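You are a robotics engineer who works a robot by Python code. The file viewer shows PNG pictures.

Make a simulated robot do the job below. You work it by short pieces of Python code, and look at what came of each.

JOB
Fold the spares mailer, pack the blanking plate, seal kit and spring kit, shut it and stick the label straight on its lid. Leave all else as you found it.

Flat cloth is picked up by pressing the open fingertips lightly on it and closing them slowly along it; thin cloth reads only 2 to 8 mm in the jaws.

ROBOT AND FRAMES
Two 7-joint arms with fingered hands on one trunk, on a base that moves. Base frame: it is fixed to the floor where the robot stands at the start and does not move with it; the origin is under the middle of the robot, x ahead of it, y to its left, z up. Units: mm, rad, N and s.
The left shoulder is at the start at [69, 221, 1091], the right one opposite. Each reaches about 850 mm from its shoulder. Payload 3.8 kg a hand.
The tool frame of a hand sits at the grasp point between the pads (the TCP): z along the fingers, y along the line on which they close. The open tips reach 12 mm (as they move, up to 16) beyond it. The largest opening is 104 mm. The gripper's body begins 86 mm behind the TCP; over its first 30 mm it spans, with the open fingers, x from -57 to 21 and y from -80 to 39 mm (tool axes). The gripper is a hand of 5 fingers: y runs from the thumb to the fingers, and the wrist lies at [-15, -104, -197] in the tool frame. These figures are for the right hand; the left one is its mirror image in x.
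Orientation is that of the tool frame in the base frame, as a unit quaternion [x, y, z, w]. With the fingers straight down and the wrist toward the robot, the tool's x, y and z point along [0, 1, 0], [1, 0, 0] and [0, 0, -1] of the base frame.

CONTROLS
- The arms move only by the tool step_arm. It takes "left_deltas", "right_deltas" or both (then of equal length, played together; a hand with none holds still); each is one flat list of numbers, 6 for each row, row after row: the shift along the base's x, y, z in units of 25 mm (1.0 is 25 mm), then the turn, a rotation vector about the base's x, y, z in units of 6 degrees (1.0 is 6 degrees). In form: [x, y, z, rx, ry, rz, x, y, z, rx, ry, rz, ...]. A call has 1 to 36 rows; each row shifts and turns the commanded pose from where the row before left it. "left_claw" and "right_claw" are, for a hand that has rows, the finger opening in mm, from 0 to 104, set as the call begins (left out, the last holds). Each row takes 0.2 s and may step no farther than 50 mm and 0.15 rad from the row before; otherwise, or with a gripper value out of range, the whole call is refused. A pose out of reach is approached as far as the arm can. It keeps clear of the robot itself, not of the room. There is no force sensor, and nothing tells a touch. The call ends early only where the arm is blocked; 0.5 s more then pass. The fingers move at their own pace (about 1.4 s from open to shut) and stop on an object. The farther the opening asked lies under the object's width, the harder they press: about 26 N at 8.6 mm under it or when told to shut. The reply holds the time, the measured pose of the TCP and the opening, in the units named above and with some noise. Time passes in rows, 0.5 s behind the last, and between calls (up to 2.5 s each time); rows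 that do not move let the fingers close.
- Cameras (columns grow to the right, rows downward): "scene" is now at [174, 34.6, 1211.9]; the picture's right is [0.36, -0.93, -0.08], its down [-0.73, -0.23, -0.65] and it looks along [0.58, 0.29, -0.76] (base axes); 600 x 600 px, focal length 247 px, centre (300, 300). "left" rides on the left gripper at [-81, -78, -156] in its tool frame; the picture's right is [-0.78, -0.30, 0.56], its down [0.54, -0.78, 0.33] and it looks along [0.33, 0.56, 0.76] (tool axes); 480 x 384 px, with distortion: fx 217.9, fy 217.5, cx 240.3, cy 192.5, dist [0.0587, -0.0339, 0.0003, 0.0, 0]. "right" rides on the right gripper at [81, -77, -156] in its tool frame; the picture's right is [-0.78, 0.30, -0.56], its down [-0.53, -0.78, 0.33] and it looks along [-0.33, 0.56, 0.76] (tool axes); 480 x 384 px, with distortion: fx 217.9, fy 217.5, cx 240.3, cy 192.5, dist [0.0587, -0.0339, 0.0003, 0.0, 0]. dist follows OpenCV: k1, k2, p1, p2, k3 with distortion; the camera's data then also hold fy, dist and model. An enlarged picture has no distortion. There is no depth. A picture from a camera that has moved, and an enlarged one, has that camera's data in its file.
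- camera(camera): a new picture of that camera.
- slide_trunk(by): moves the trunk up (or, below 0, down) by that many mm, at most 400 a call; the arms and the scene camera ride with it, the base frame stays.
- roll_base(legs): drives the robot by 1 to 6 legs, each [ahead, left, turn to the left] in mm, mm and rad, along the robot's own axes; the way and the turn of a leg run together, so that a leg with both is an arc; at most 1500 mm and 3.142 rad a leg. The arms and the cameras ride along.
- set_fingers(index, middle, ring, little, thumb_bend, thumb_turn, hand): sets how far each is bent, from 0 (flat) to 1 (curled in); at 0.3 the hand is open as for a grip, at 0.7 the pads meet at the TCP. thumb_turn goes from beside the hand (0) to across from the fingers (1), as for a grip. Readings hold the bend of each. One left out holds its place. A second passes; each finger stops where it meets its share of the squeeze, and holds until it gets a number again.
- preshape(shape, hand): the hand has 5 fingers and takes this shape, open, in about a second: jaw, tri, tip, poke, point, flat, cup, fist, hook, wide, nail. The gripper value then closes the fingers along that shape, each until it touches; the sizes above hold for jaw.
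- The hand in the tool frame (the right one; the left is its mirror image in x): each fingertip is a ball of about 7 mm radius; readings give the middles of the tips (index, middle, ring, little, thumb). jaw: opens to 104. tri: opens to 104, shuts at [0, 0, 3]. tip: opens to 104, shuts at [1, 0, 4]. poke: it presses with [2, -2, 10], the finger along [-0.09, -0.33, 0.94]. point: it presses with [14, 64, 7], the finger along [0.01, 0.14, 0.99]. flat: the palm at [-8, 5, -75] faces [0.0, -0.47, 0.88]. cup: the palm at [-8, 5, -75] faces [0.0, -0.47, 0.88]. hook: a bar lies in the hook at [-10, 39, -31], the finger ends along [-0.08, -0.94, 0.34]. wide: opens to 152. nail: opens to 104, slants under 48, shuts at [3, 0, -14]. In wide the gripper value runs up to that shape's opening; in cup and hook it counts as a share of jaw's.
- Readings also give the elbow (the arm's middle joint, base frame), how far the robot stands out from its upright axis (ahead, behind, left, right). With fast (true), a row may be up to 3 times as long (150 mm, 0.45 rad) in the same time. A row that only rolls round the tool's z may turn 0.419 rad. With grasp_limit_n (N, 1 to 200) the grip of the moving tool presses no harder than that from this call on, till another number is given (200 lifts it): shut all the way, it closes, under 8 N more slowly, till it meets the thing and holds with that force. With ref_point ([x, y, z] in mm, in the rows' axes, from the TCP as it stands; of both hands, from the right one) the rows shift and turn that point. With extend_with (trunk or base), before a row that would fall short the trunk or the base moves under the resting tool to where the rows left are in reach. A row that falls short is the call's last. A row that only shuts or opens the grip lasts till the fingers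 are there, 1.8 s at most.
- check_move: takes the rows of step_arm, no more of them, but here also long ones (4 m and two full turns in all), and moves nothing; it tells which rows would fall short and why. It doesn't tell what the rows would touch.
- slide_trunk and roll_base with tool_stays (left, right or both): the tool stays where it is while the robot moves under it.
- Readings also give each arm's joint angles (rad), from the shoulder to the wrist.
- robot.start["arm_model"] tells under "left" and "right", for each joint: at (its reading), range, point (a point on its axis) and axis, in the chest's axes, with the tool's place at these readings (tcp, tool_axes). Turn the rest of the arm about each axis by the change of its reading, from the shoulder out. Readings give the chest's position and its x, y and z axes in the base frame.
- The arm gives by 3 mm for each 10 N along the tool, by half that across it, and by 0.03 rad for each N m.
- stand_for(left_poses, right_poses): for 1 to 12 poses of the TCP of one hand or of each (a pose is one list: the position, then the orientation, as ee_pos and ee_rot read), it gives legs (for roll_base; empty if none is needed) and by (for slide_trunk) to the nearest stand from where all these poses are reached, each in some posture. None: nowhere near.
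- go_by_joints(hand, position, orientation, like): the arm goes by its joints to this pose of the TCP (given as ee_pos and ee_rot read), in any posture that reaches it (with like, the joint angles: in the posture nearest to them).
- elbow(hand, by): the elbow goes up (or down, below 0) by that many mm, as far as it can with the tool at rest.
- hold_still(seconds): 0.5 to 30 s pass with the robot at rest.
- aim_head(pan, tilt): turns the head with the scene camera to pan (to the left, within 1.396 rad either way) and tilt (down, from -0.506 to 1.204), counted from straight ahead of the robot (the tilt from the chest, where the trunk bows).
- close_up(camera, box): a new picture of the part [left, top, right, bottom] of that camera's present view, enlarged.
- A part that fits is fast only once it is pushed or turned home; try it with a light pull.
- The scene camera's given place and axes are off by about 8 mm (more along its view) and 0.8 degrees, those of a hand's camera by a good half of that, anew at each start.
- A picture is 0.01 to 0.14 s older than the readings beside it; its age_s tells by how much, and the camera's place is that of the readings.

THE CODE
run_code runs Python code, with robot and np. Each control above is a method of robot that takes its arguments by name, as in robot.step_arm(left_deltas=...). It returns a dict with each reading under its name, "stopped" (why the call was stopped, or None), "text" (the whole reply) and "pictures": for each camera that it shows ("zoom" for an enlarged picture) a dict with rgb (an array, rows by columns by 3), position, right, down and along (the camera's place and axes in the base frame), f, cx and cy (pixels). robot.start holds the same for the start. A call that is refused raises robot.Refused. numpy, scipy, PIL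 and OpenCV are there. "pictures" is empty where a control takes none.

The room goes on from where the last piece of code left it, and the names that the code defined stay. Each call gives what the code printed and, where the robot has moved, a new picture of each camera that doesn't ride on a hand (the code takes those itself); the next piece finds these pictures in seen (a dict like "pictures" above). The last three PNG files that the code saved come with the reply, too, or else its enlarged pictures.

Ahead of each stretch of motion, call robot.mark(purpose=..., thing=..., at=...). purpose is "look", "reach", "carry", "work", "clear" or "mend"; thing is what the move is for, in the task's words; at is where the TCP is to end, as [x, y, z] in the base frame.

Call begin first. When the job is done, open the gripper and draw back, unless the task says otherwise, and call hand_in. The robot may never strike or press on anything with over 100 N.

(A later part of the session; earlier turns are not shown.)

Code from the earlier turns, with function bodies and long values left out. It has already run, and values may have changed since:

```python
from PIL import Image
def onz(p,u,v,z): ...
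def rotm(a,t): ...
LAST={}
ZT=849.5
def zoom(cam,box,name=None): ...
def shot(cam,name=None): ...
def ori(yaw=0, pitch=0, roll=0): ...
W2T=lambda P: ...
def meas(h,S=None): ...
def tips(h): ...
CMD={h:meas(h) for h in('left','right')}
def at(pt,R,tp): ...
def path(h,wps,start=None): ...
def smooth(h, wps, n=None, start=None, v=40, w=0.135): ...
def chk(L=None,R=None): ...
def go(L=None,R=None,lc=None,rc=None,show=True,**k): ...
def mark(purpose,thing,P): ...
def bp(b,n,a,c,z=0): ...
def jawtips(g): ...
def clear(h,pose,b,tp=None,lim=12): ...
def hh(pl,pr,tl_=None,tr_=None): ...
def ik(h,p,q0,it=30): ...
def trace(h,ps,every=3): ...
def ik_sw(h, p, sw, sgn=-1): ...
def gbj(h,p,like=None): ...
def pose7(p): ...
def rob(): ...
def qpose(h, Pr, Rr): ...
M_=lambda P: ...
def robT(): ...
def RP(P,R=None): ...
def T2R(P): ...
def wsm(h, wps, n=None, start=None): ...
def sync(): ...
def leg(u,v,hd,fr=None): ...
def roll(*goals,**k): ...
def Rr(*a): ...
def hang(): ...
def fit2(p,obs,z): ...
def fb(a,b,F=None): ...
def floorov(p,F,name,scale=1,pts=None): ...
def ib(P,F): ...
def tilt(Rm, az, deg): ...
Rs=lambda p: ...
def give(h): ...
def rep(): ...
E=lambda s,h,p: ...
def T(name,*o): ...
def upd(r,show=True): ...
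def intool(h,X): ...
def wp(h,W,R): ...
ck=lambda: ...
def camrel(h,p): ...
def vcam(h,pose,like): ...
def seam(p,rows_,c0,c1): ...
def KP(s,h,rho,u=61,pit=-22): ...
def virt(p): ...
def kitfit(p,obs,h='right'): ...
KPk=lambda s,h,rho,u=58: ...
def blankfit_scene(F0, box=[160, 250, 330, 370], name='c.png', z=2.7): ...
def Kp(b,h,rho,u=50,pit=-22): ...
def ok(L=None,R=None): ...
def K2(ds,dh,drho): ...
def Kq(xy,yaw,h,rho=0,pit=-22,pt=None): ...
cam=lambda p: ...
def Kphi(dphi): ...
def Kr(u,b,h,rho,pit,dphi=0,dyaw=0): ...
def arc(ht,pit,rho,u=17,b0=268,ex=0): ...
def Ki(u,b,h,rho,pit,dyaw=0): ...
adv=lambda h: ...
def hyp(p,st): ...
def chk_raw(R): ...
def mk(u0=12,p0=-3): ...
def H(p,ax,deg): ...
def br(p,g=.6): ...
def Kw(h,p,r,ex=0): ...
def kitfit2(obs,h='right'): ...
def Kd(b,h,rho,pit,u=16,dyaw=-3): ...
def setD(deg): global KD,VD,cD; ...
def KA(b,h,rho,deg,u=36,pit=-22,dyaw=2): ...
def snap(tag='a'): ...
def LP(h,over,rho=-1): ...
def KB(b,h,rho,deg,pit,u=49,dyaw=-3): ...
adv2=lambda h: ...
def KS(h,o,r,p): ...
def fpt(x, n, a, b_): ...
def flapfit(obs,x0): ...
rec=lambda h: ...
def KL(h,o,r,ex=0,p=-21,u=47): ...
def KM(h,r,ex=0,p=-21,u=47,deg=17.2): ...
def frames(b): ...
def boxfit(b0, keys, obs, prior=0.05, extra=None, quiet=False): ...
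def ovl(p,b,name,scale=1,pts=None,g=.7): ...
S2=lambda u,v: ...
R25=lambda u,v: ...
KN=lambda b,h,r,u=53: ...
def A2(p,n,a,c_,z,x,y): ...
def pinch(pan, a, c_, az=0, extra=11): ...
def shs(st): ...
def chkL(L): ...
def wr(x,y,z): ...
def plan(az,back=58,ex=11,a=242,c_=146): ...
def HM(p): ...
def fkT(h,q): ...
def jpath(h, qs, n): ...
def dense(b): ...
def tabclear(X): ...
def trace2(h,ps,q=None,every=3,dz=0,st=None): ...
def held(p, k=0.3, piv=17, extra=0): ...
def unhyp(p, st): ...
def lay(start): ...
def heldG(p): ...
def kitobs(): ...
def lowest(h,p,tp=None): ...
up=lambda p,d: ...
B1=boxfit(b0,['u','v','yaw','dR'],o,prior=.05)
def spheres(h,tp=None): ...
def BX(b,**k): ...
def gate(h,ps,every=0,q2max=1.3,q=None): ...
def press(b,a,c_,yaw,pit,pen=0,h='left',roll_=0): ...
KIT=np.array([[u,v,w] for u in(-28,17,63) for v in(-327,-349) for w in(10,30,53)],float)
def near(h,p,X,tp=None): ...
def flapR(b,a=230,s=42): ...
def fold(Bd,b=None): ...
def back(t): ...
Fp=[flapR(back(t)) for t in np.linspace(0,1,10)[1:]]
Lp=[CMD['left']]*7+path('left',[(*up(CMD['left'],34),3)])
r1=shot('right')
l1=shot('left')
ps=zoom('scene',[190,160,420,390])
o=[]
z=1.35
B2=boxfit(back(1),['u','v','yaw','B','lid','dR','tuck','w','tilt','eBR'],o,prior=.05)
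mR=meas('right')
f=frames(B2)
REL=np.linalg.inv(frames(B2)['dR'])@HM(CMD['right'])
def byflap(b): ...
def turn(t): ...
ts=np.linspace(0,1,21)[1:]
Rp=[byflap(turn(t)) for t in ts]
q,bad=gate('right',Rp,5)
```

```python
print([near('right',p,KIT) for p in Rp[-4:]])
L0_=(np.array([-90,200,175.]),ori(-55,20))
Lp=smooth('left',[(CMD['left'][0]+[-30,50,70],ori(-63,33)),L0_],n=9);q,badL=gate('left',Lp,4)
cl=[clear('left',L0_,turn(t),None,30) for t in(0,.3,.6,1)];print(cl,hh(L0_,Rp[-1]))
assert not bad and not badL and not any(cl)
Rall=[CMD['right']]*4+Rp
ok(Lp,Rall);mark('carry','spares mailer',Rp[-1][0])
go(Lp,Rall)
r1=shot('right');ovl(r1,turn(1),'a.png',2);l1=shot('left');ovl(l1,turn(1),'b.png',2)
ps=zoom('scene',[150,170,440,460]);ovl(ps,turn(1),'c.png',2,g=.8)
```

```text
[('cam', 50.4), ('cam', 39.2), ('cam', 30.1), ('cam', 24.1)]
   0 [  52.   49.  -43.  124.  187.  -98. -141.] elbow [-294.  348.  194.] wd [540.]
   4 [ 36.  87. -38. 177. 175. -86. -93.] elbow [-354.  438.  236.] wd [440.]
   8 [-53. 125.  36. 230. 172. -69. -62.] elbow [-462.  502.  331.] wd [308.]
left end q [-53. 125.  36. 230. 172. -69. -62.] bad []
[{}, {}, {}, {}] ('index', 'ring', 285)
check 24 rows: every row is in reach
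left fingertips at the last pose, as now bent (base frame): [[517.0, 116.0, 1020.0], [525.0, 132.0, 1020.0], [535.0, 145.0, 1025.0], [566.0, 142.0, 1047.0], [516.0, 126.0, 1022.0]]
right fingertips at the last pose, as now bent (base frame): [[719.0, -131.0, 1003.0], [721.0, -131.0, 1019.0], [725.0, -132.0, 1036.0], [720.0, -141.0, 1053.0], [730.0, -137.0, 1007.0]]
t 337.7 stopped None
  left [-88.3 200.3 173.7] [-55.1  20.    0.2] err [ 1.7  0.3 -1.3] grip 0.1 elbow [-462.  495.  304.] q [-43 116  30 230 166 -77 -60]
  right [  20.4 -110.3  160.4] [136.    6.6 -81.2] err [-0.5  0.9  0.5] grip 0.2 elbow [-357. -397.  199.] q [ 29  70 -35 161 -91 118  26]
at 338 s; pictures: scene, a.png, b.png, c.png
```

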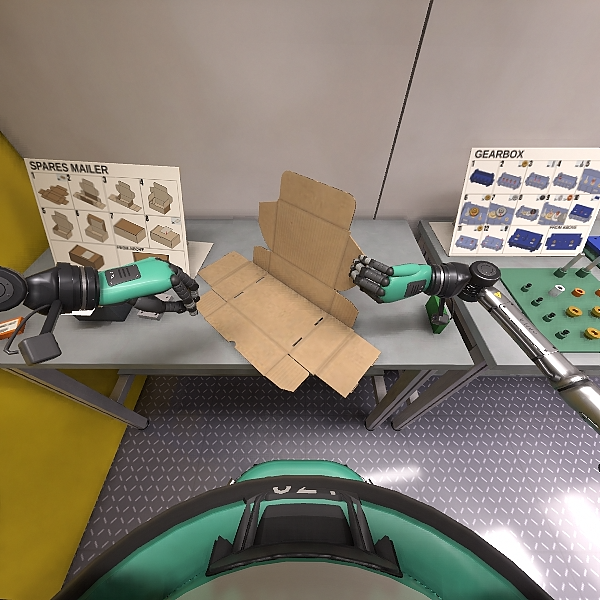

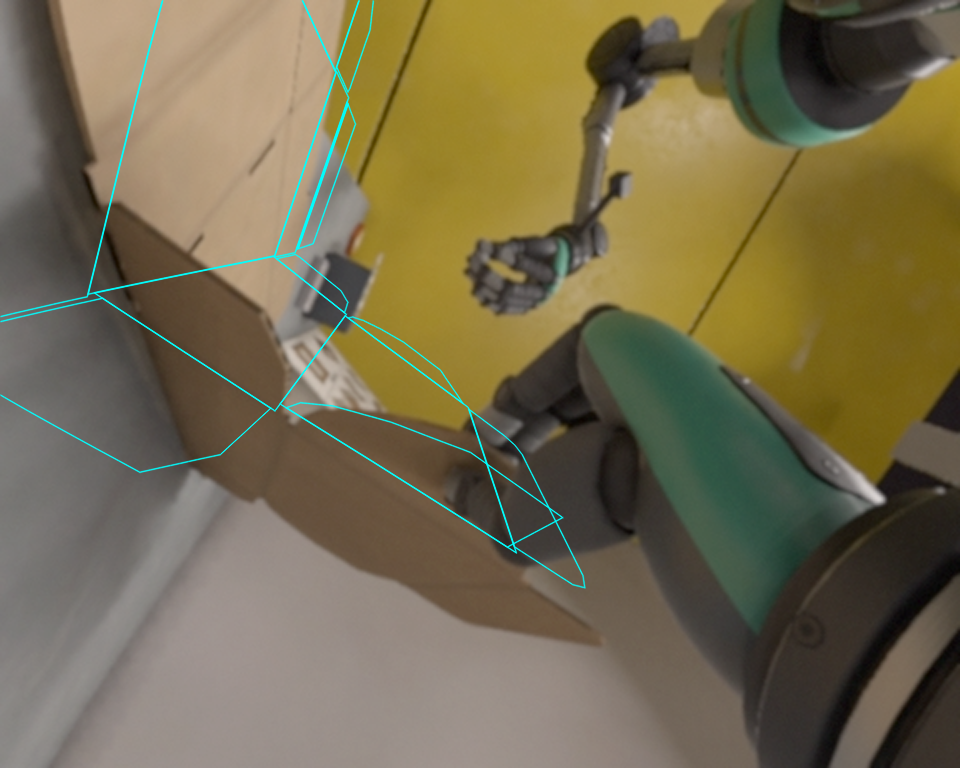

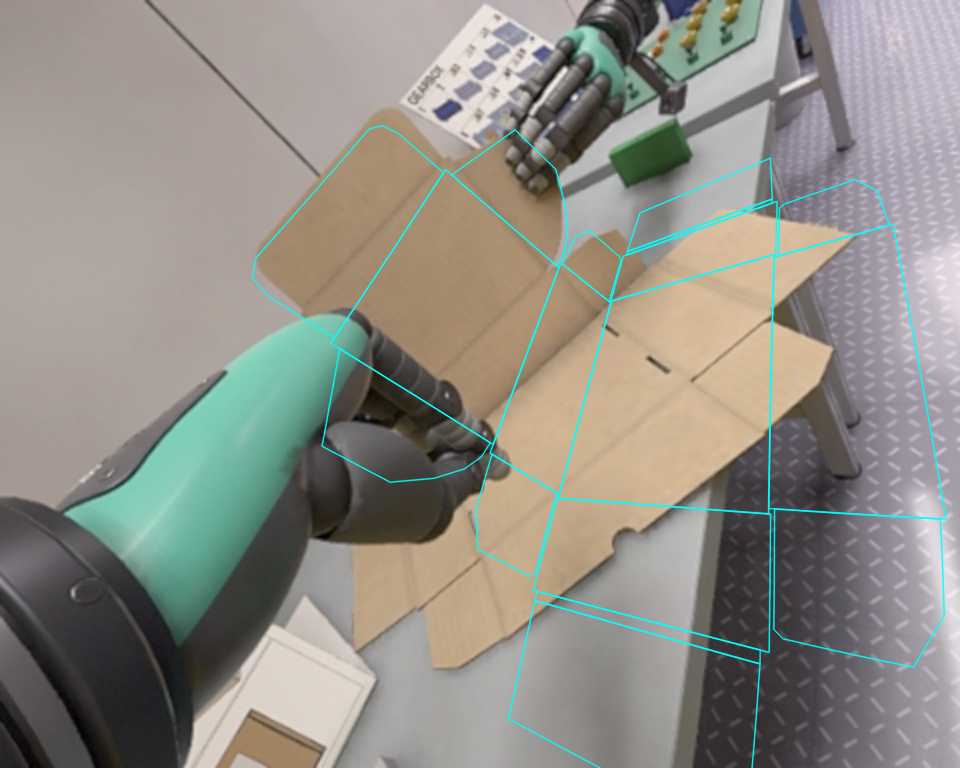

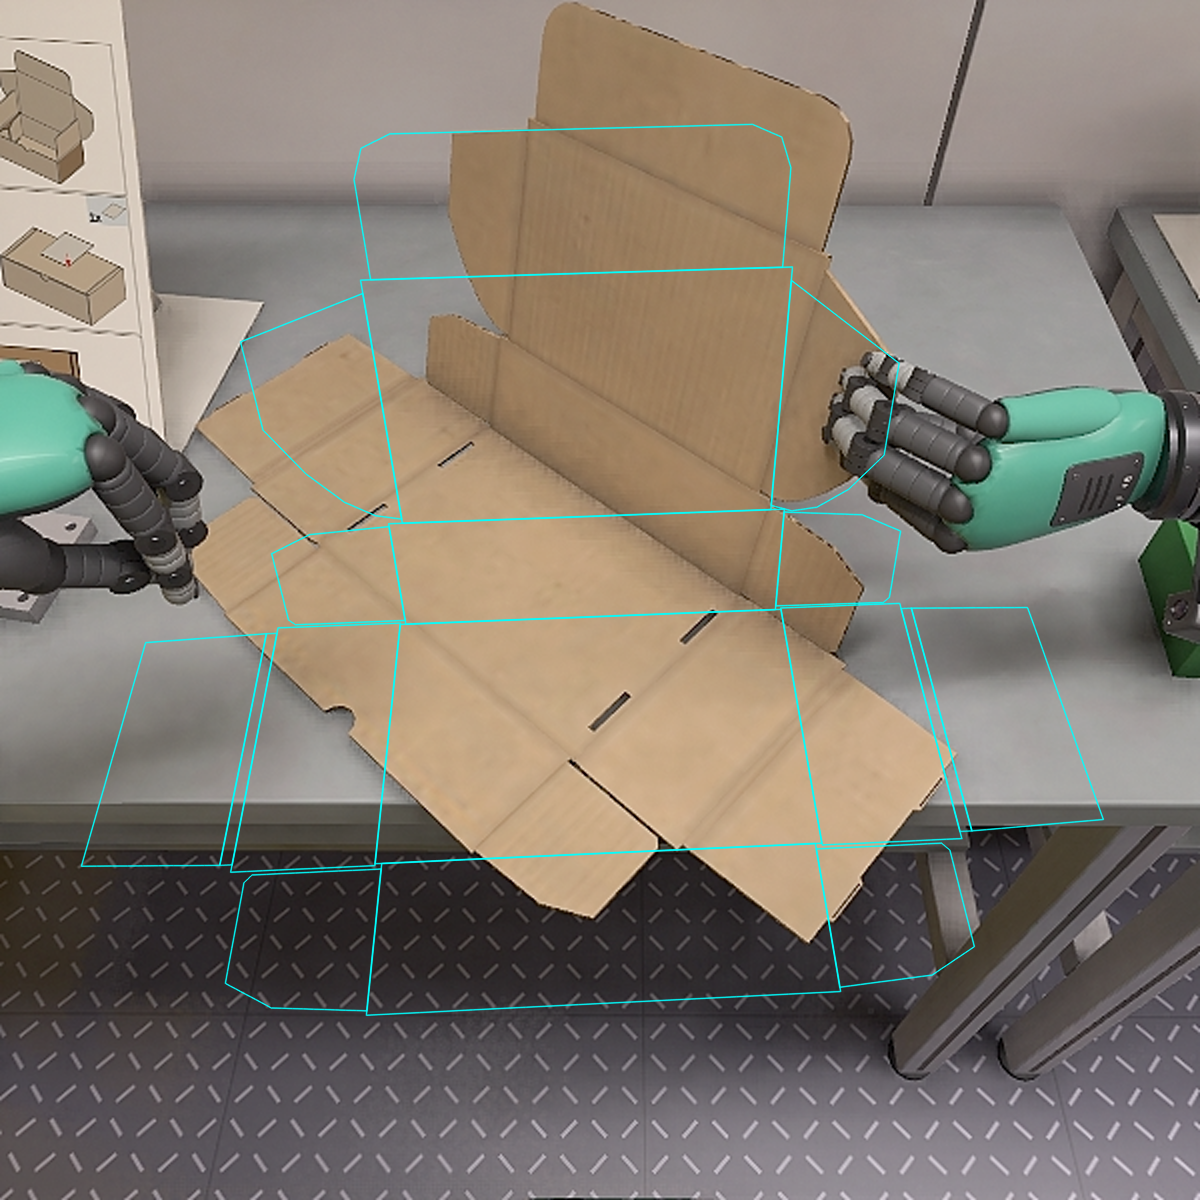

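```python
o=[];z=1.35
for n,a,c_,x,y in[('base',-76,-119,571,760),('base',-76,119,317,543),('F',-151,-115.5,471,851),('F',-151,115.5,226,614),('iR',-70,-274,809,941),('iR',70,-274,956,754),('iL',-70,274,198,426),('iL',70,274,350,334),('eFR',-133,-186.5,594,917),('lid',299,107.5,529,120),('lid',299,-107.5,831,256),('lid',152,107.5,508,337),('lid',152,-107.5,772,496),('eBR',133,-186.5,863,587),('dL',268,173.5,453,133),('dR',268,-173.5,889,352)]: A2(ps,n,a,c_,z,x,y)
for n,a,c_,x,y in[('base',-76,-119,693,380),('iR',-70,-274,853,236),('eFR',-133,-186.5,834,349),('iL',-70,274,356,650),('eFL',-133,186.5,458,667),('lid',299,-107.5,450,157),('dR',268,-173.5,516,128)]: A2(l1,n,a,c_,z,x,y)
B3=boxfit(BX(turn(1),u=30,v=30,yaw=-42,dR=80),['u','v','yaw','B','lid','dR','w','tilt','roll'],o,prior=.03)
mR=meas('right');f=frames(B3);print('TCP on flap',(np.linalg.inv(f['dR'])@np.r_[mR[0],1])[:3].round(1),(mR[1].T@f['dR'][:3,:3]).round(2).tolist())
ovl(ps,B3,'c.png',2,g=.8);ovl(l1,B3,'b.png',2);ovl(r1,B3,'a.png',2)
```

```text
{'u': 45.8, 'v': 67.4, 'yaw': -42.2, 'B': 72.4, 'lid': 2.4, 'dR': 22.8, 'w': 4.8, 'tilt': -0.3, 'roll': -1.3}
res [ 2.3  0.8  0.5  0.6  0.2  1.6  1.8  1.5  0.6  1.9  0.3  0.6  6.4  0.6  0.6 13.   1.   1.   1.2  2.2 11.2  0.8  2.7]
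TCP on flap [ 229.4 -155.7   -0.5] [[-0.98, -0.06, -0.18], [-0.14, -0.36, 0.92], [-0.12, 0.93, 0.34]]
at 338 s; pictures: c.png, b.png, a.png
```

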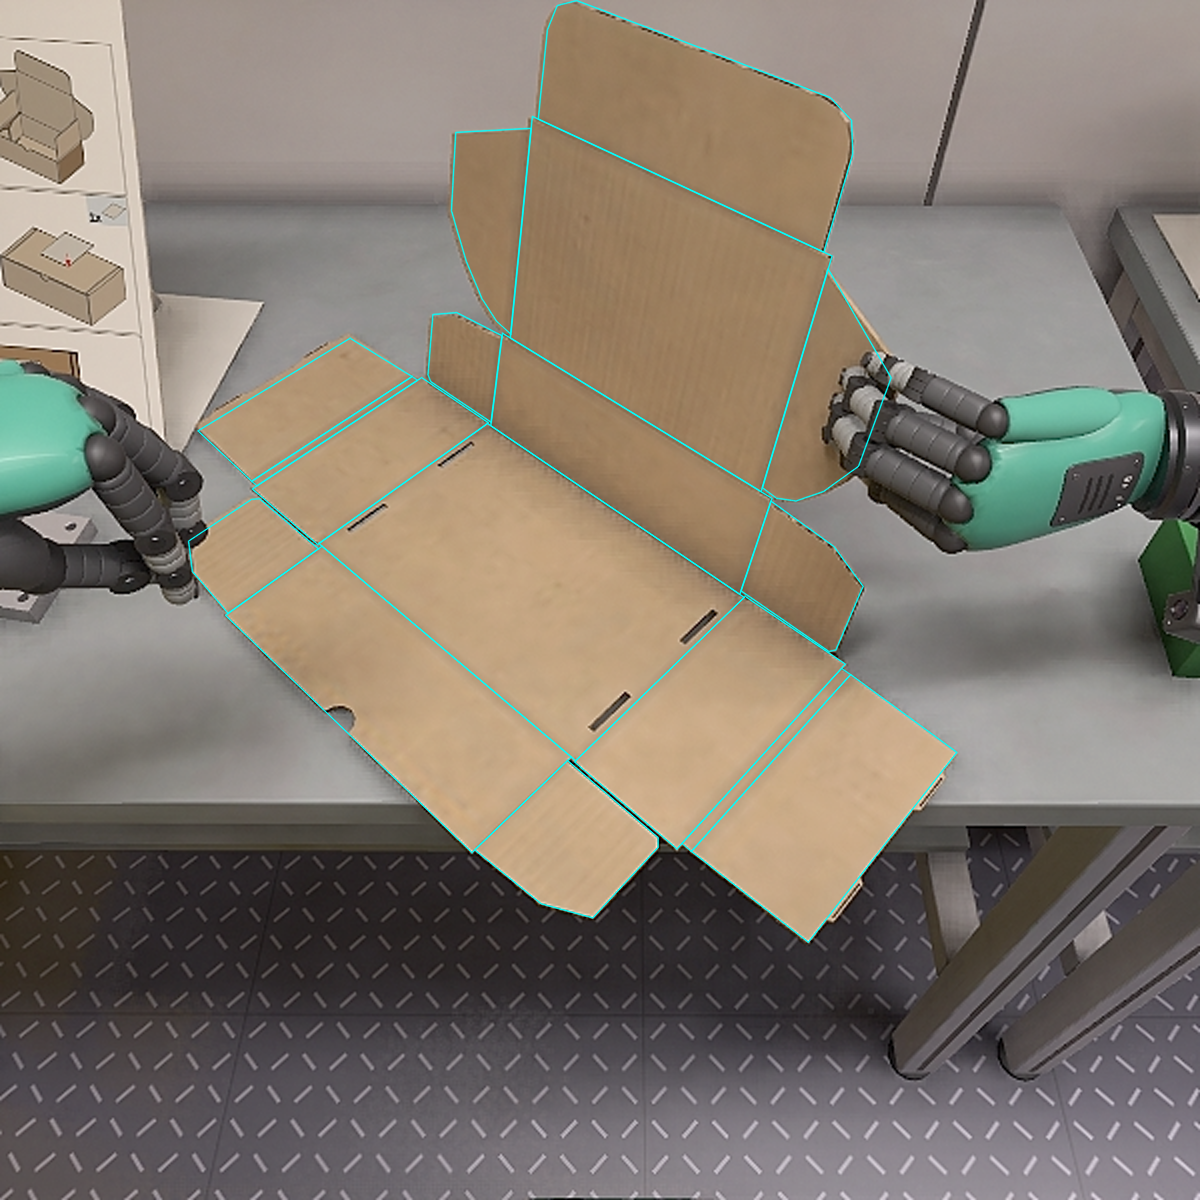

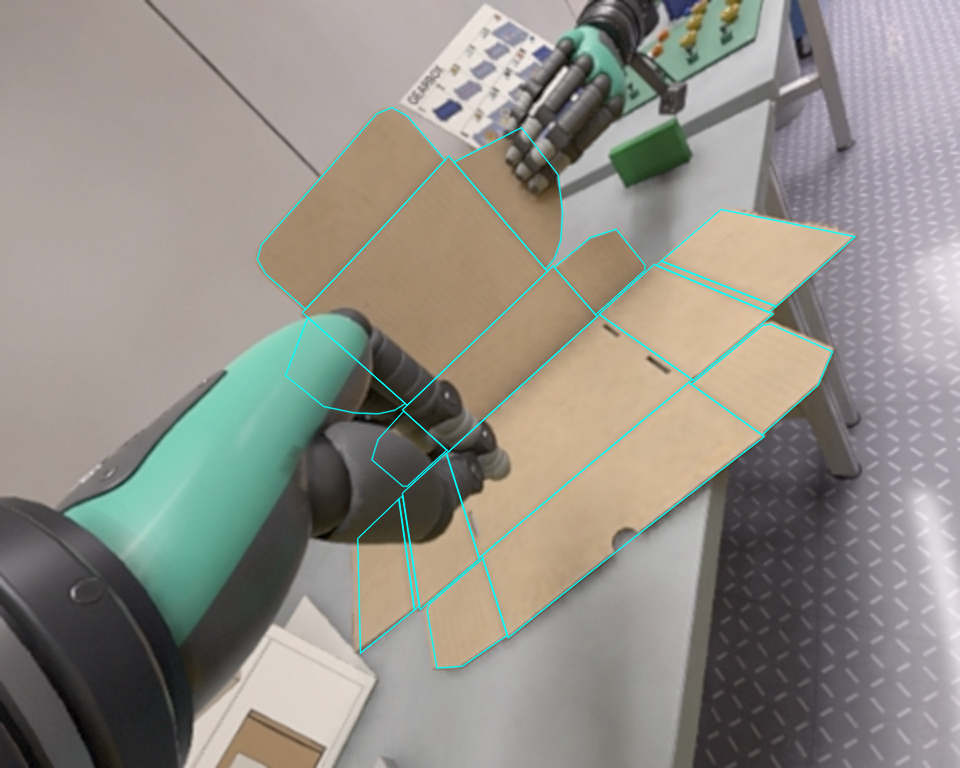

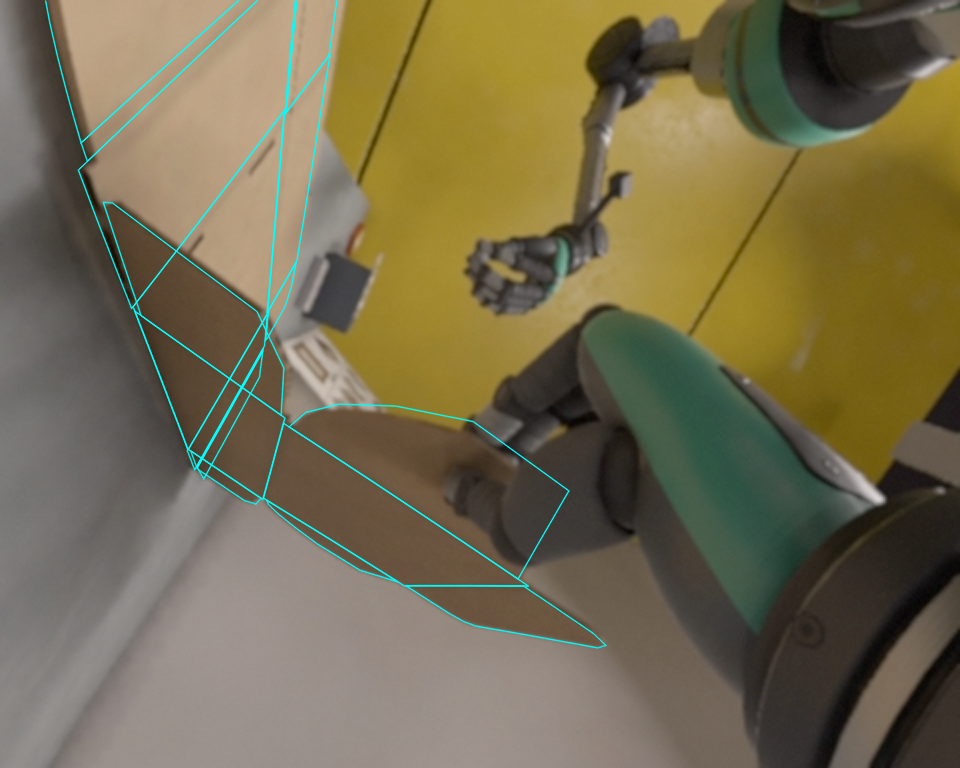

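```python
print(np.round(LAST['left_fingertips'],1))
def tip_at(h,pt,R,tp=None):
    # pose with the middle of index, middle and thumb tips over pt and the lowest tip centre at pt's height
    tp=np.array(LAST[h+'_fingertips'] if tp is None else tp,float);X=tp@R.T;m=X[[0,1,4]].mean(0);m[2]=X[:,2].min();return np.array(pt,float)-m,R
cR=CMD['right'];piv=cR[0].copy()
BE=BX(turn(1),yaw=1,w=1.35)
a0=bp(B3,'base',12,45);a1=bp(BE,'base',12,45);print(a0,a1)
v0_=a0[:2]-piv[:2];v1_=a1[:2]-piv[:2];an0,an1=np.arctan2(v0_[1],v0_[0]),np.arctan2(v1_[1],v1_[0]);print(np.degrees([an0,an1]),np.linalg.norm(v0_),np.linalg.norm(v1_))
def arcpt(t,w):
    r_=np.linalg.norm(v0_)*(1-t)+np.linalg.norm(v1_)*t;an=an0*(1-t)+an1*t;return [piv[0]+r_*np.cos(an),piv[1]+r_*np.sin(an),w]
RL=lambda t:ori(-72+14*t,22)
s0=tip_at('left',arcpt(0,10.8),RL(0))
Lp=smooth('left',[up(s0,70),up(s0,12)],n=9);Lp+=path('left',[(*s0,3)],start=Lp[-1]);n1=len(Lp)
Lp+=[tip_at('left',arcpt(t*t*(3-2*t),10.8),RL(t)) for t in np.linspace(0,1,13)[1:]]
Rp=[cR]*(n1-3)+path('right',[(*up(cR,-4),3)])
q,bad=gate('left',Lp,6);assert not bad
print(clear('left',s0,B3,None,30),clear('left',Lp[-1],BE,None,30),hh(Lp[-1],cR),[clear('left',p,B3,None,15) for p in Lp[:n1:2]])
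ok(Lp,Rp);mark('carry','spares mailer',Lp[-1][0])
go(Lp,Rp)
l1=shot('left');ovl(l1,BE,'b.png',2)
ps=zoom('scene',[150,170,440,460]);ovl(ps,BE,'c.png',2,g=.8)
```

```text
[[ -5.7   0.2   2.9]
 [ 12.1   3.9   3.8]
 [ 27.    4.    0.2]
 [ 43.3  15.5 -13.9]
 [  1.9   5.6  -0.6]]
[84.9 92.6  3.4] [-54.8  65.2   0.7]
[ 72.5 113.2] 213.58736292618494 191.9070921011549
   0 [ 14. 129. -30. 217. 172. -66. -59.] elbow [-404.  500.  329.] wd [344.]
   6 [  68.   58.  -64.  137.  166. -103. -108.] elbow [-270.  367.  225.] wd [518.]
   12 [  61.   51.  -65.  121.  168.  -97. -127.] elbow [-278.  348.  206.] wd [544.]
   18 [ 31.  74. -64. 172. 152. -70. -94.] elbow [-358.  406.  202.] wd [450.]
   23 [ 15.  81. -66. 195. 119. -54. -59.] elbow [-394.  420.  204.] wd [398.]
left end q [ 15.  81. -66. 195. 119. -54. -59.] bad []
{'base': ('indextip', -1.2), 'table': ('indextip', 3.5)} {'base': ('indextip', 1.7), 'B': ('little', 25.4), 'table': ('indextip', 3.5)} ('index', 'index', 173) [{}, {}, {}, {}, {'base': ('indextip', 10.8)}, {'base': ('indextip', 2.8), 'table': ('indextip', 7.5)}]
check 24 rows: every row is in reach
left fingertips at the last pose, as now bent (base frame): [[585.0, 4.0, 859.0], [600.0, 15.0, 859.0], [608.0, 28.0, 863.0], [622.0, 37.0, 879.0], [593.0, 8.0, 864.0]]
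right fingertips at the last pose, as now bent (base frame): [[719.0, -130.0, 999.0], [722.0, -130.0, 1016.0], [725.0, -132.0, 1032.0], [720.0, -141.0, 1049.0], [730.0, -137.0, 1003.0]]
t 343.0 stopped None
  left [-57.9  68.4  14.1] [-58.4  22.1   0.4] err [1.2 1.5 0.7] grip 0.1 elbow [-406.  411.  190.] q [  9  75 -57 195 118 -60 -65]
  right [  21.9 -110.8  155.1] [135.9   6.5 -81.5] err [ 1.1  0.4 -0.8] grip 0.2 elbow [-357. -396.  201.] q [ 29  69 -35 160 -91 118  24]
at 343 s; pictures: scene, b.png, c.png
```

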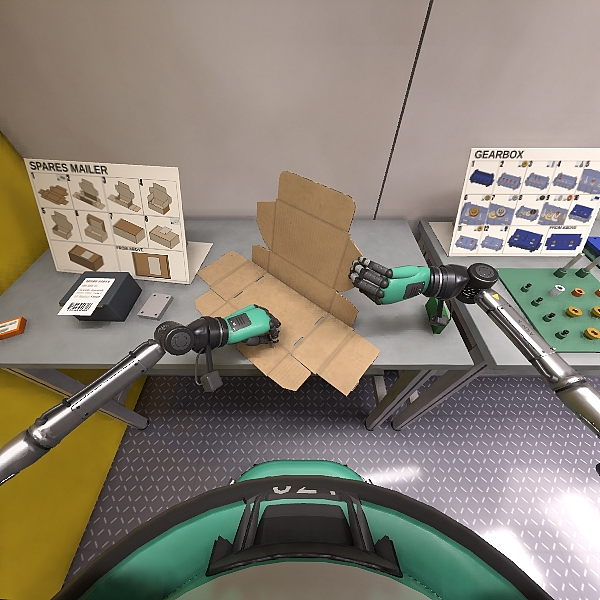

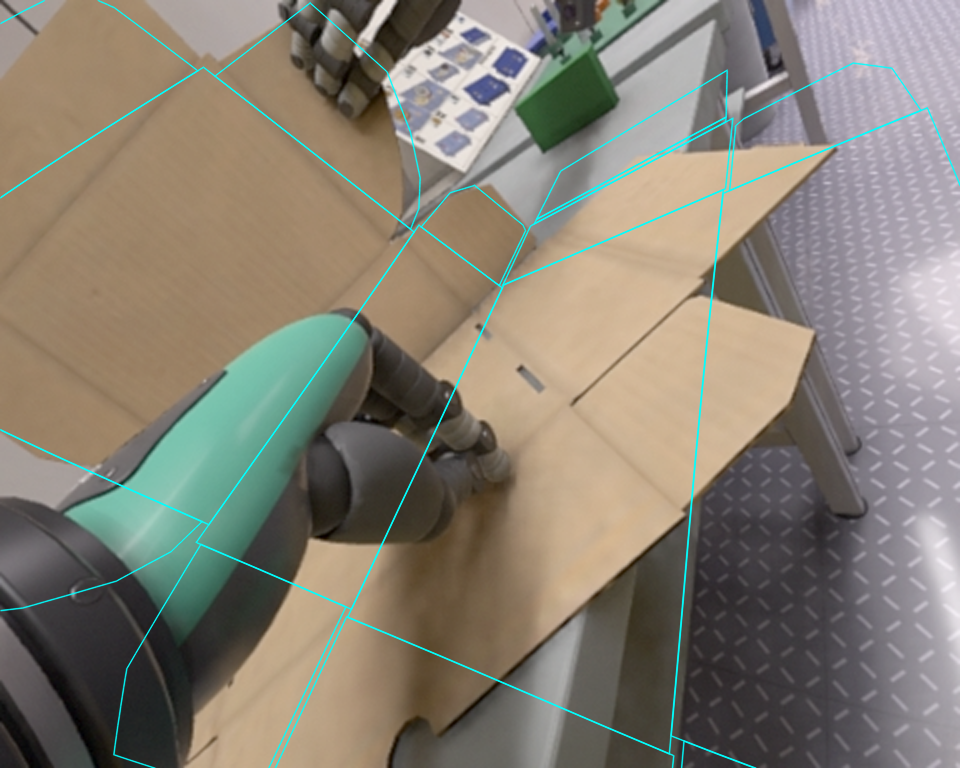

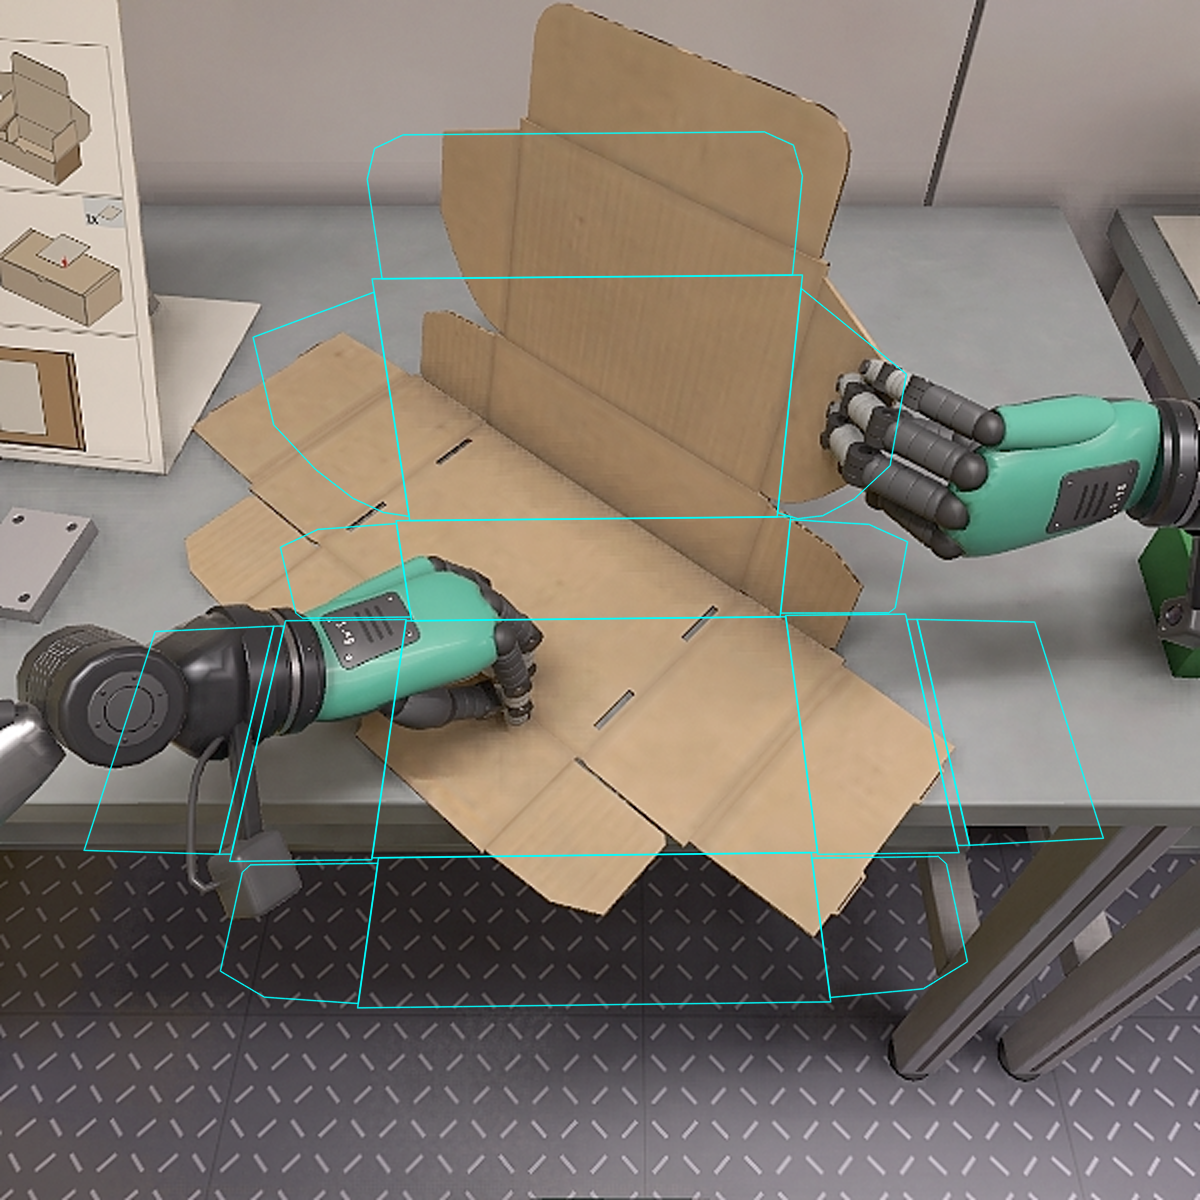

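```python
mark('mend','spares mailer',CMD['left'][0])
p1=up(CMD['left'],-4.5);go(path('left',[(*p1,2)]));print(tips('left').round(1))
p2=(p1[0]+[-27,-12,0],p1[1]);go(path('left',[(*p2,4)]));print(tips('left').round(1))
ps2=zoom('scene',[150,170,440,460]);ovl(ps2,B3,'c.png',2,g=.8)
l1=zoom('left',[190,180,310,276]);Image.fromarray(br(l1)['rgb']).resize((960,768),Image.BICUBIC).save('b.png')
```

```text
t 343.7 stopped None
  left [-57.5  67.8  13.7] [-57.8  22.3   0.2] err [1.6 0.9 4.8] grip 0.1 elbow [-407.  407.  191.] q [  9  74 -57 194 118 -60 -65]
  right [  21.6 -110.6  155.2] [135.9   6.5 -81.5] err [ 0.7  0.6 -0.7] grip 0.2 elbow [-352. -398.  196.] q [ 29  69 -35 160 -91 118  24]
[[-61.7  63.7  11.1]
 [-45.6  70.4  12.4]
 [-32.7  79.1  15.1]
 [-16.2  83.3  32.6]
 [-53.3  64.7  16.4]]
t 344.9 stopped None
  left [-82.9  56.5  13.2] [-57.8  22.4   0.4] err [3.2 1.5 4.3] grip 0.1 elbow [-421.  408.  190.] q [  1  75 -56 203 107 -57 -57]
  right [  21.5 -111.   155. ] [135.8   6.7 -81.4] err [ 0.7  0.2 -0.9] grip 0.2 elbow [-355. -396.  198.] q [ 29  69 -35 160 -91 118  24]
[[-87.   52.3  10.6]
 [-71.2  56.9  11. ]
 [-58.4  67.9  13.7]
 [-41.6  71.9  32.2]
 [-79.   52.9  15.4]]
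at 345 s; pictures: scene, c.png, b.png
```

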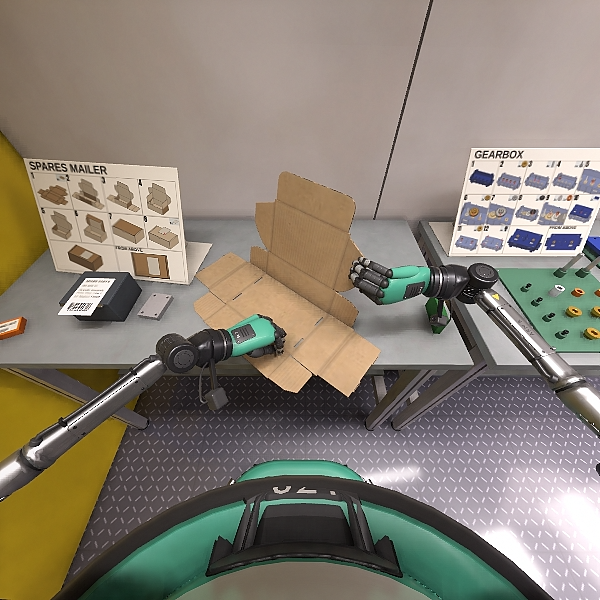

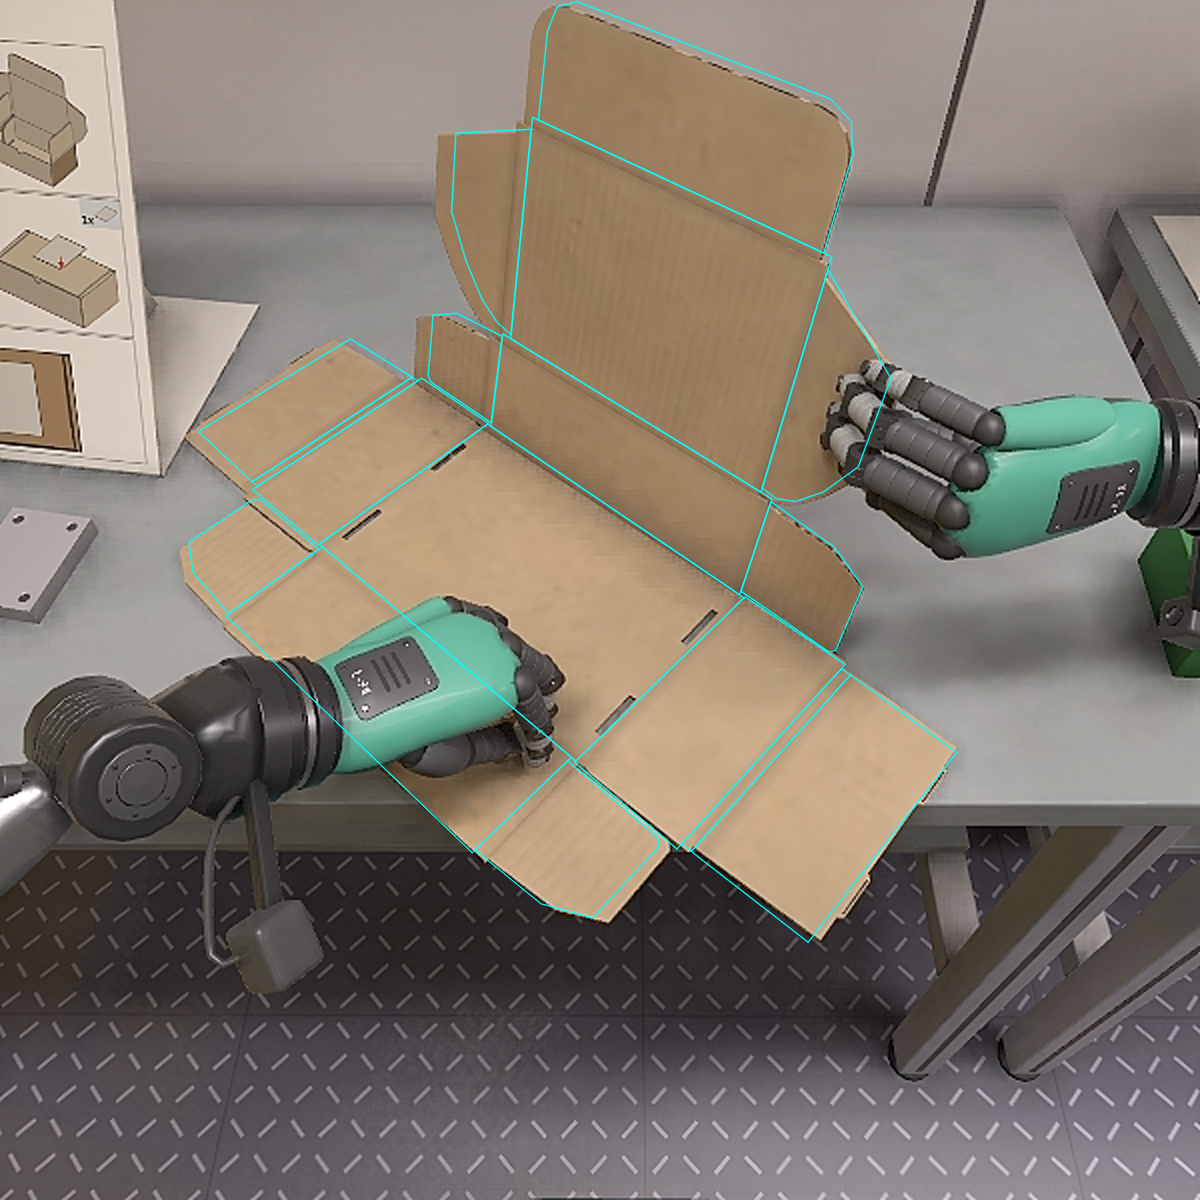

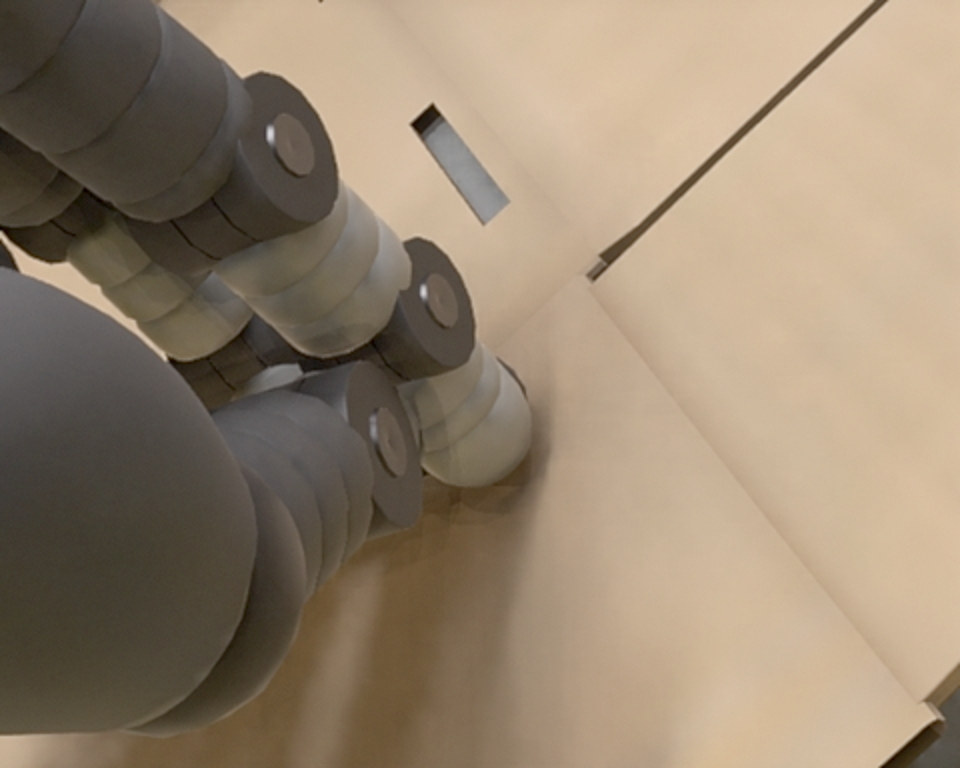

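```python
o=[];z=1.35
for n,a,c_,x,y in[('base',-76,-119,578,766),('base',-76,119,312,553),('iR',-70,-274,821,938),('iR',70,-274,957,749),('iL',-70,274,186,437),('iL',70,274,335,340),('eFR',-133,-186.5,608,921),('lid',299,107.5,518,121),('lid',299,-107.5,828,265),('eBR',133,-186.5,862,586),('dL',268,173.5,439,135)]: A2(ps2,n,a,c_,z,x,y)
B3=boxfit(BX(B3,w=1.35,tilt=0,roll=0),['u','v','yaw','B','lid'],o,prior=.03)
SH=W2T(onz(ps2,162/2,474/2,ZT));print('sheet corner',SH,'foot',W2T(onz(ps2,258/2,305/2,ZT)))
SHEET=np.array([[SH[0]+.27*w,SH[1]+dv,w] for w in range(0,320,20) for dv in range(0,120,20)],float)
cR=CMD['right'];piv=cR[0].copy()
def about(t):
    # blank turned about the pinch, easing into the final pose
    y=B3['yaw']*(1-t)+BE['yaw']*t;r0=rotm([0,0,1],-np.radians(B3['yaw']))@(np.array([B3['u'],B3['v'],0])-piv);r1=rotm([0,0,1],-np.radians(BE['yaw']))@(np.array([BE['u'],BE['v'],0])-piv)
    C=piv+rotm([0,0,1],np.radians(y))@(r0*(1-t)+r1*t);return BX(B3,u=C[0],v=C[1],yaw=y)
TH50=jawtips(50)[4];print(TH50)
def thumb(b,a,c_,w,R): P_=bp(b,'base',a,c_);P_[2]=w;return at(P_,R,TH50)
RT_=lambda t:ori(-12-10*t,33)
s0=thumb(B3,86,222,7.6,RT_(0))
Lp=smooth('left',[(CMD['left'][0]+[25,25,45],ori(-45,25)),up(s0,45),up(s0,10)],n=14);Lp+=path('left',[(*s0,2)],start=Lp[-1]);n1=len(Lp)
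tt=[t*t*(3-2*t) for t in np.linspace(0,1,16)[1:]];Lp+=[thumb(about(t),86-8*min(1,t*12),222,7.6,RT_(t)) for t in tt]
q,bad=gate('left',Lp,6)
J=jawtips(50)
print([near('left',p,SHEET,J) for p in Lp[n1-6::3]]);print([clear('left',p,B3,J,14) for p in Lp[3:n1:3]]);print([{k:v for k,v in clear('left',p,about(t),J,20).items() if k not in('table','iL')} for p,t in list(zip(Lp[n1:],tt))[::4]])
chk(Lp);
```

```text
{'u': 44.2, 'v': 68.7, 'yaw': -40.0, 'B': 71.9, 'lid': 4.9}
res [2.6 1.3 0.3 1.2 1.5 0.6 0.3 1.7 1.1 0.9 1.9]
sheet corner [133.3 330.2   0. ] foot [322.3 305.8   0. ]
[  0. -33.   6.]
   0 [ -5.  74. -48. 210.  93. -58. -39.] elbow [-436.  410.  189.] wd [361.]
   6 [ 27.  51. -37. 171.  76. -60. -23.] elbow [-356.  355.  167.] wd [452.]
   12 [ 72.  19. -32.  95.  53. -37. -20.] elbow [-238.  269.  209.] wd [579.]
   18 [ 63.  28. -39.  99.  69. -28. -27.] elbow [-262.  293.  193.] wd [574.]
   24 [ 16.  59. -29. 159.  80. -33. -21.] elbow [-384.  378.  172.] wd [477.]
   30 [-16.  72. -19. 187.  82. -27. -19.] elbow [-457.  411.  190.] wd [417.]
left end q [-16.  72. -19. 187.  82. -27. -19.] bad []
[('palm', 73.4), ('wrist', 72.3), ('wrist', 70.1), ('palm', 51.0), ('palm', 39.2), ('little', 55.9), ('littletip', 86.0)]
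[{}, {}, {}, {}, {'sL': ('thumb', 12.6), 'iL': ('thumb', 4.6), 'table': ('thumbtip', 0.1)}]
[{'eBL': ('thumb', 19.3), 'oL': ('thumb', 17.3), 'sL': ('thumb', 12.5)}, {'oL': ('thumb', 18.7), 'sL': ('thumb', 12.9)}, {'oL': ('thumbtip', 19.5), 'sL': ('thumbtip', 13.8)}, {'oL': ('thumbtip', 19.5), 'sL': ('thumbtip', 13.8)}]
check 31 rows: every row is in reach
left fingertips at the last pose, as now bent (base frame): [[620.0, 190.0, 877.0], [626.0, 206.0, 878.0], [623.0, 223.0, 881.0], [626.0, 239.0, 898.0], [622.0, 197.0, 883.0]]
at 345 s; pictures: scene
```

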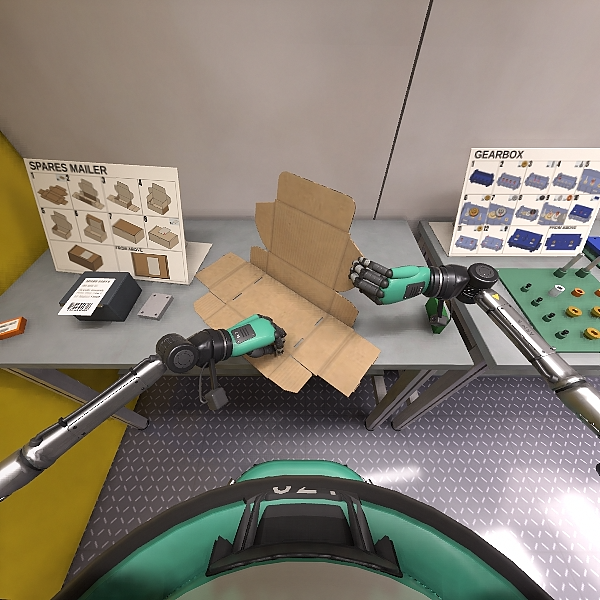

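```python
RT_=lambda t:ori(-12-10*t,27)
s0=thumb(B3,88,222,7.8,RT_(0))
Lp=smooth('left',[(CMD['left'][0]+[25,25,45],ori(-45,25)),up(s0,45),up(s0,10)],n=14);Lp+=path('left',[(*s0,2)],start=Lp[-1])
q,bad=gate('left',Lp);assert not bad;ok(Lp)
mark('reach','spares mailer',s0[0])
go(Lp[:3],show=False);go(Lp[3:],lc=50);print(tips('left').round(1),np.round(LAST['left_fingertips'][4],1))
l1=zoom('left',[140,160,380,352]);ovl(l1,B3,'b.png',2)
```

```text
left end q [ 84.  16. -42.  68.  65. -31. -27.] bad []
check 16 rows: every row is in reach
left fingertips at the last pose, as now bent (base frame): [[876.0, 217.0, 874.0], [879.0, 234.0, 875.0], [873.0, 250.0, 878.0], [876.0, 267.0, 895.0], [878.0, 225.0, 880.0]]
t 349.0 stopped None
  left [280.7 178.4  27.4] [-12.2  27.    0.2] err [ 0.3  1.8 -0.7] grip 50.4 elbow [-211.  258.  234.] q [ 84  17 -43  68  66 -31 -27]
  right [  21.8 -110.4  155. ] [136.    6.6 -81.3] err [ 1.   0.7 -0.9] grip 0.2 elbow [-352. -397.  197.] q [ 29  69 -35 160 -91 118  24]
[[308.9 165.6  38.3]
 [312.2 182.6  38.4]
 [315.6 199.9  41.9]
 [314.3 215.3  54.1]
 [252.9 184.3   9.6]] [ -0.1 -33.4   2.9]
at 349 s; pictures: scene, b.png
```

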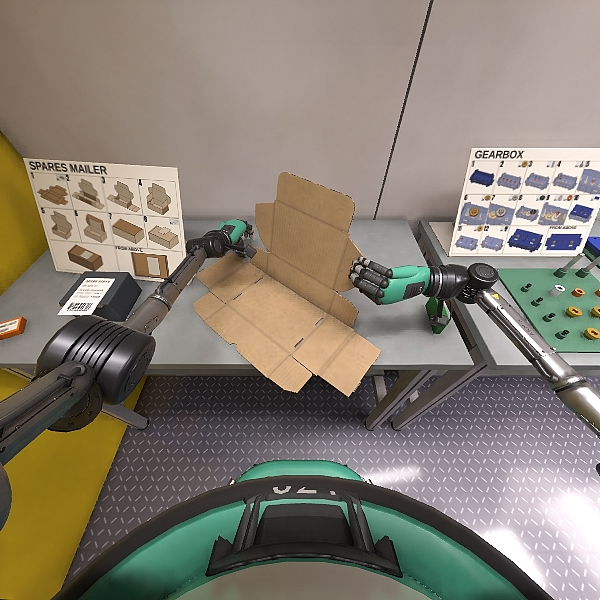

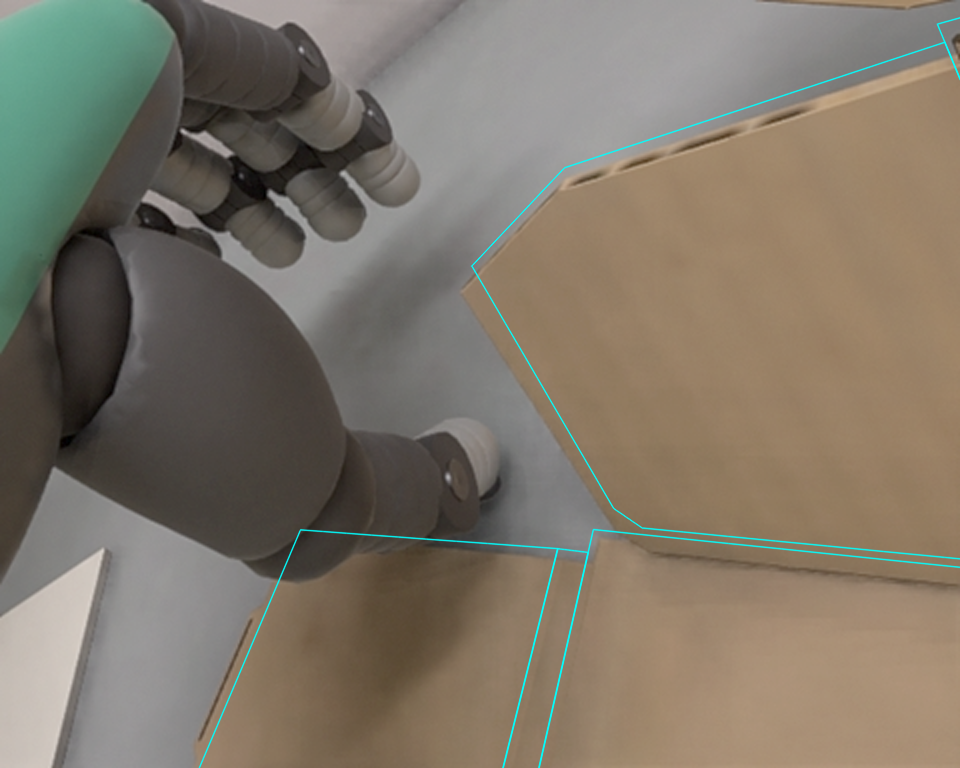

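```python
TH50=np.array([0,-33.4,2.9])
tt=[t*t*(3-2*t) for t in np.linspace(0,1,17)[1:]]
Lp=[thumb(B3,86,222,8.4,RT_(0))]+[thumb(about(t),86-7*min(1,t*12),222,8.2-.6*t,RT_(t)) for t in tt]
q,bad=gate('left',Lp);assert not bad;ok(Lp);mark('carry','spares mailer',Lp[-1][0])
go(Lp);print(tips('left')[4])
l1=shot('left');ovl(l1,about(1),'b.png',2)
ps=zoom('scene',[150,170,440,460]);ovl(ps,about(1),'c.png',2,g=.8)
```

```text
left end q [ -9.  69. -20. 186.  75. -43. -13.] bad []
check 17 rows: every row is in reach
left fingertips at the last pose, as now bent (base frame): [[654.0, 189.0, 885.0], [655.0, 206.0, 885.0], [655.0, 222.0, 889.0], [651.0, 238.0, 900.0], [596.0, 198.0, 856.0]]
t 352.9 stopped None
  left [ 37.7 233.8  27.7] [-21.9  27.1   0.5] err [2.3 1.1 2.4] grip 51.0 elbow [-442.  402.  181.] q [-10  68 -18 187  74 -45 -14]
  right [  21.4 -110.6  155.2] [135.8   6.3 -81.5] err [ 0.6  0.5 -0.7] grip 0.2 elbow [-356. -402.  198.] q [ 28  69 -35 160 -92 117  24]
[ 12.1 245.1   9.9]
at 353 s; pictures: scene, b.png, c.png
```

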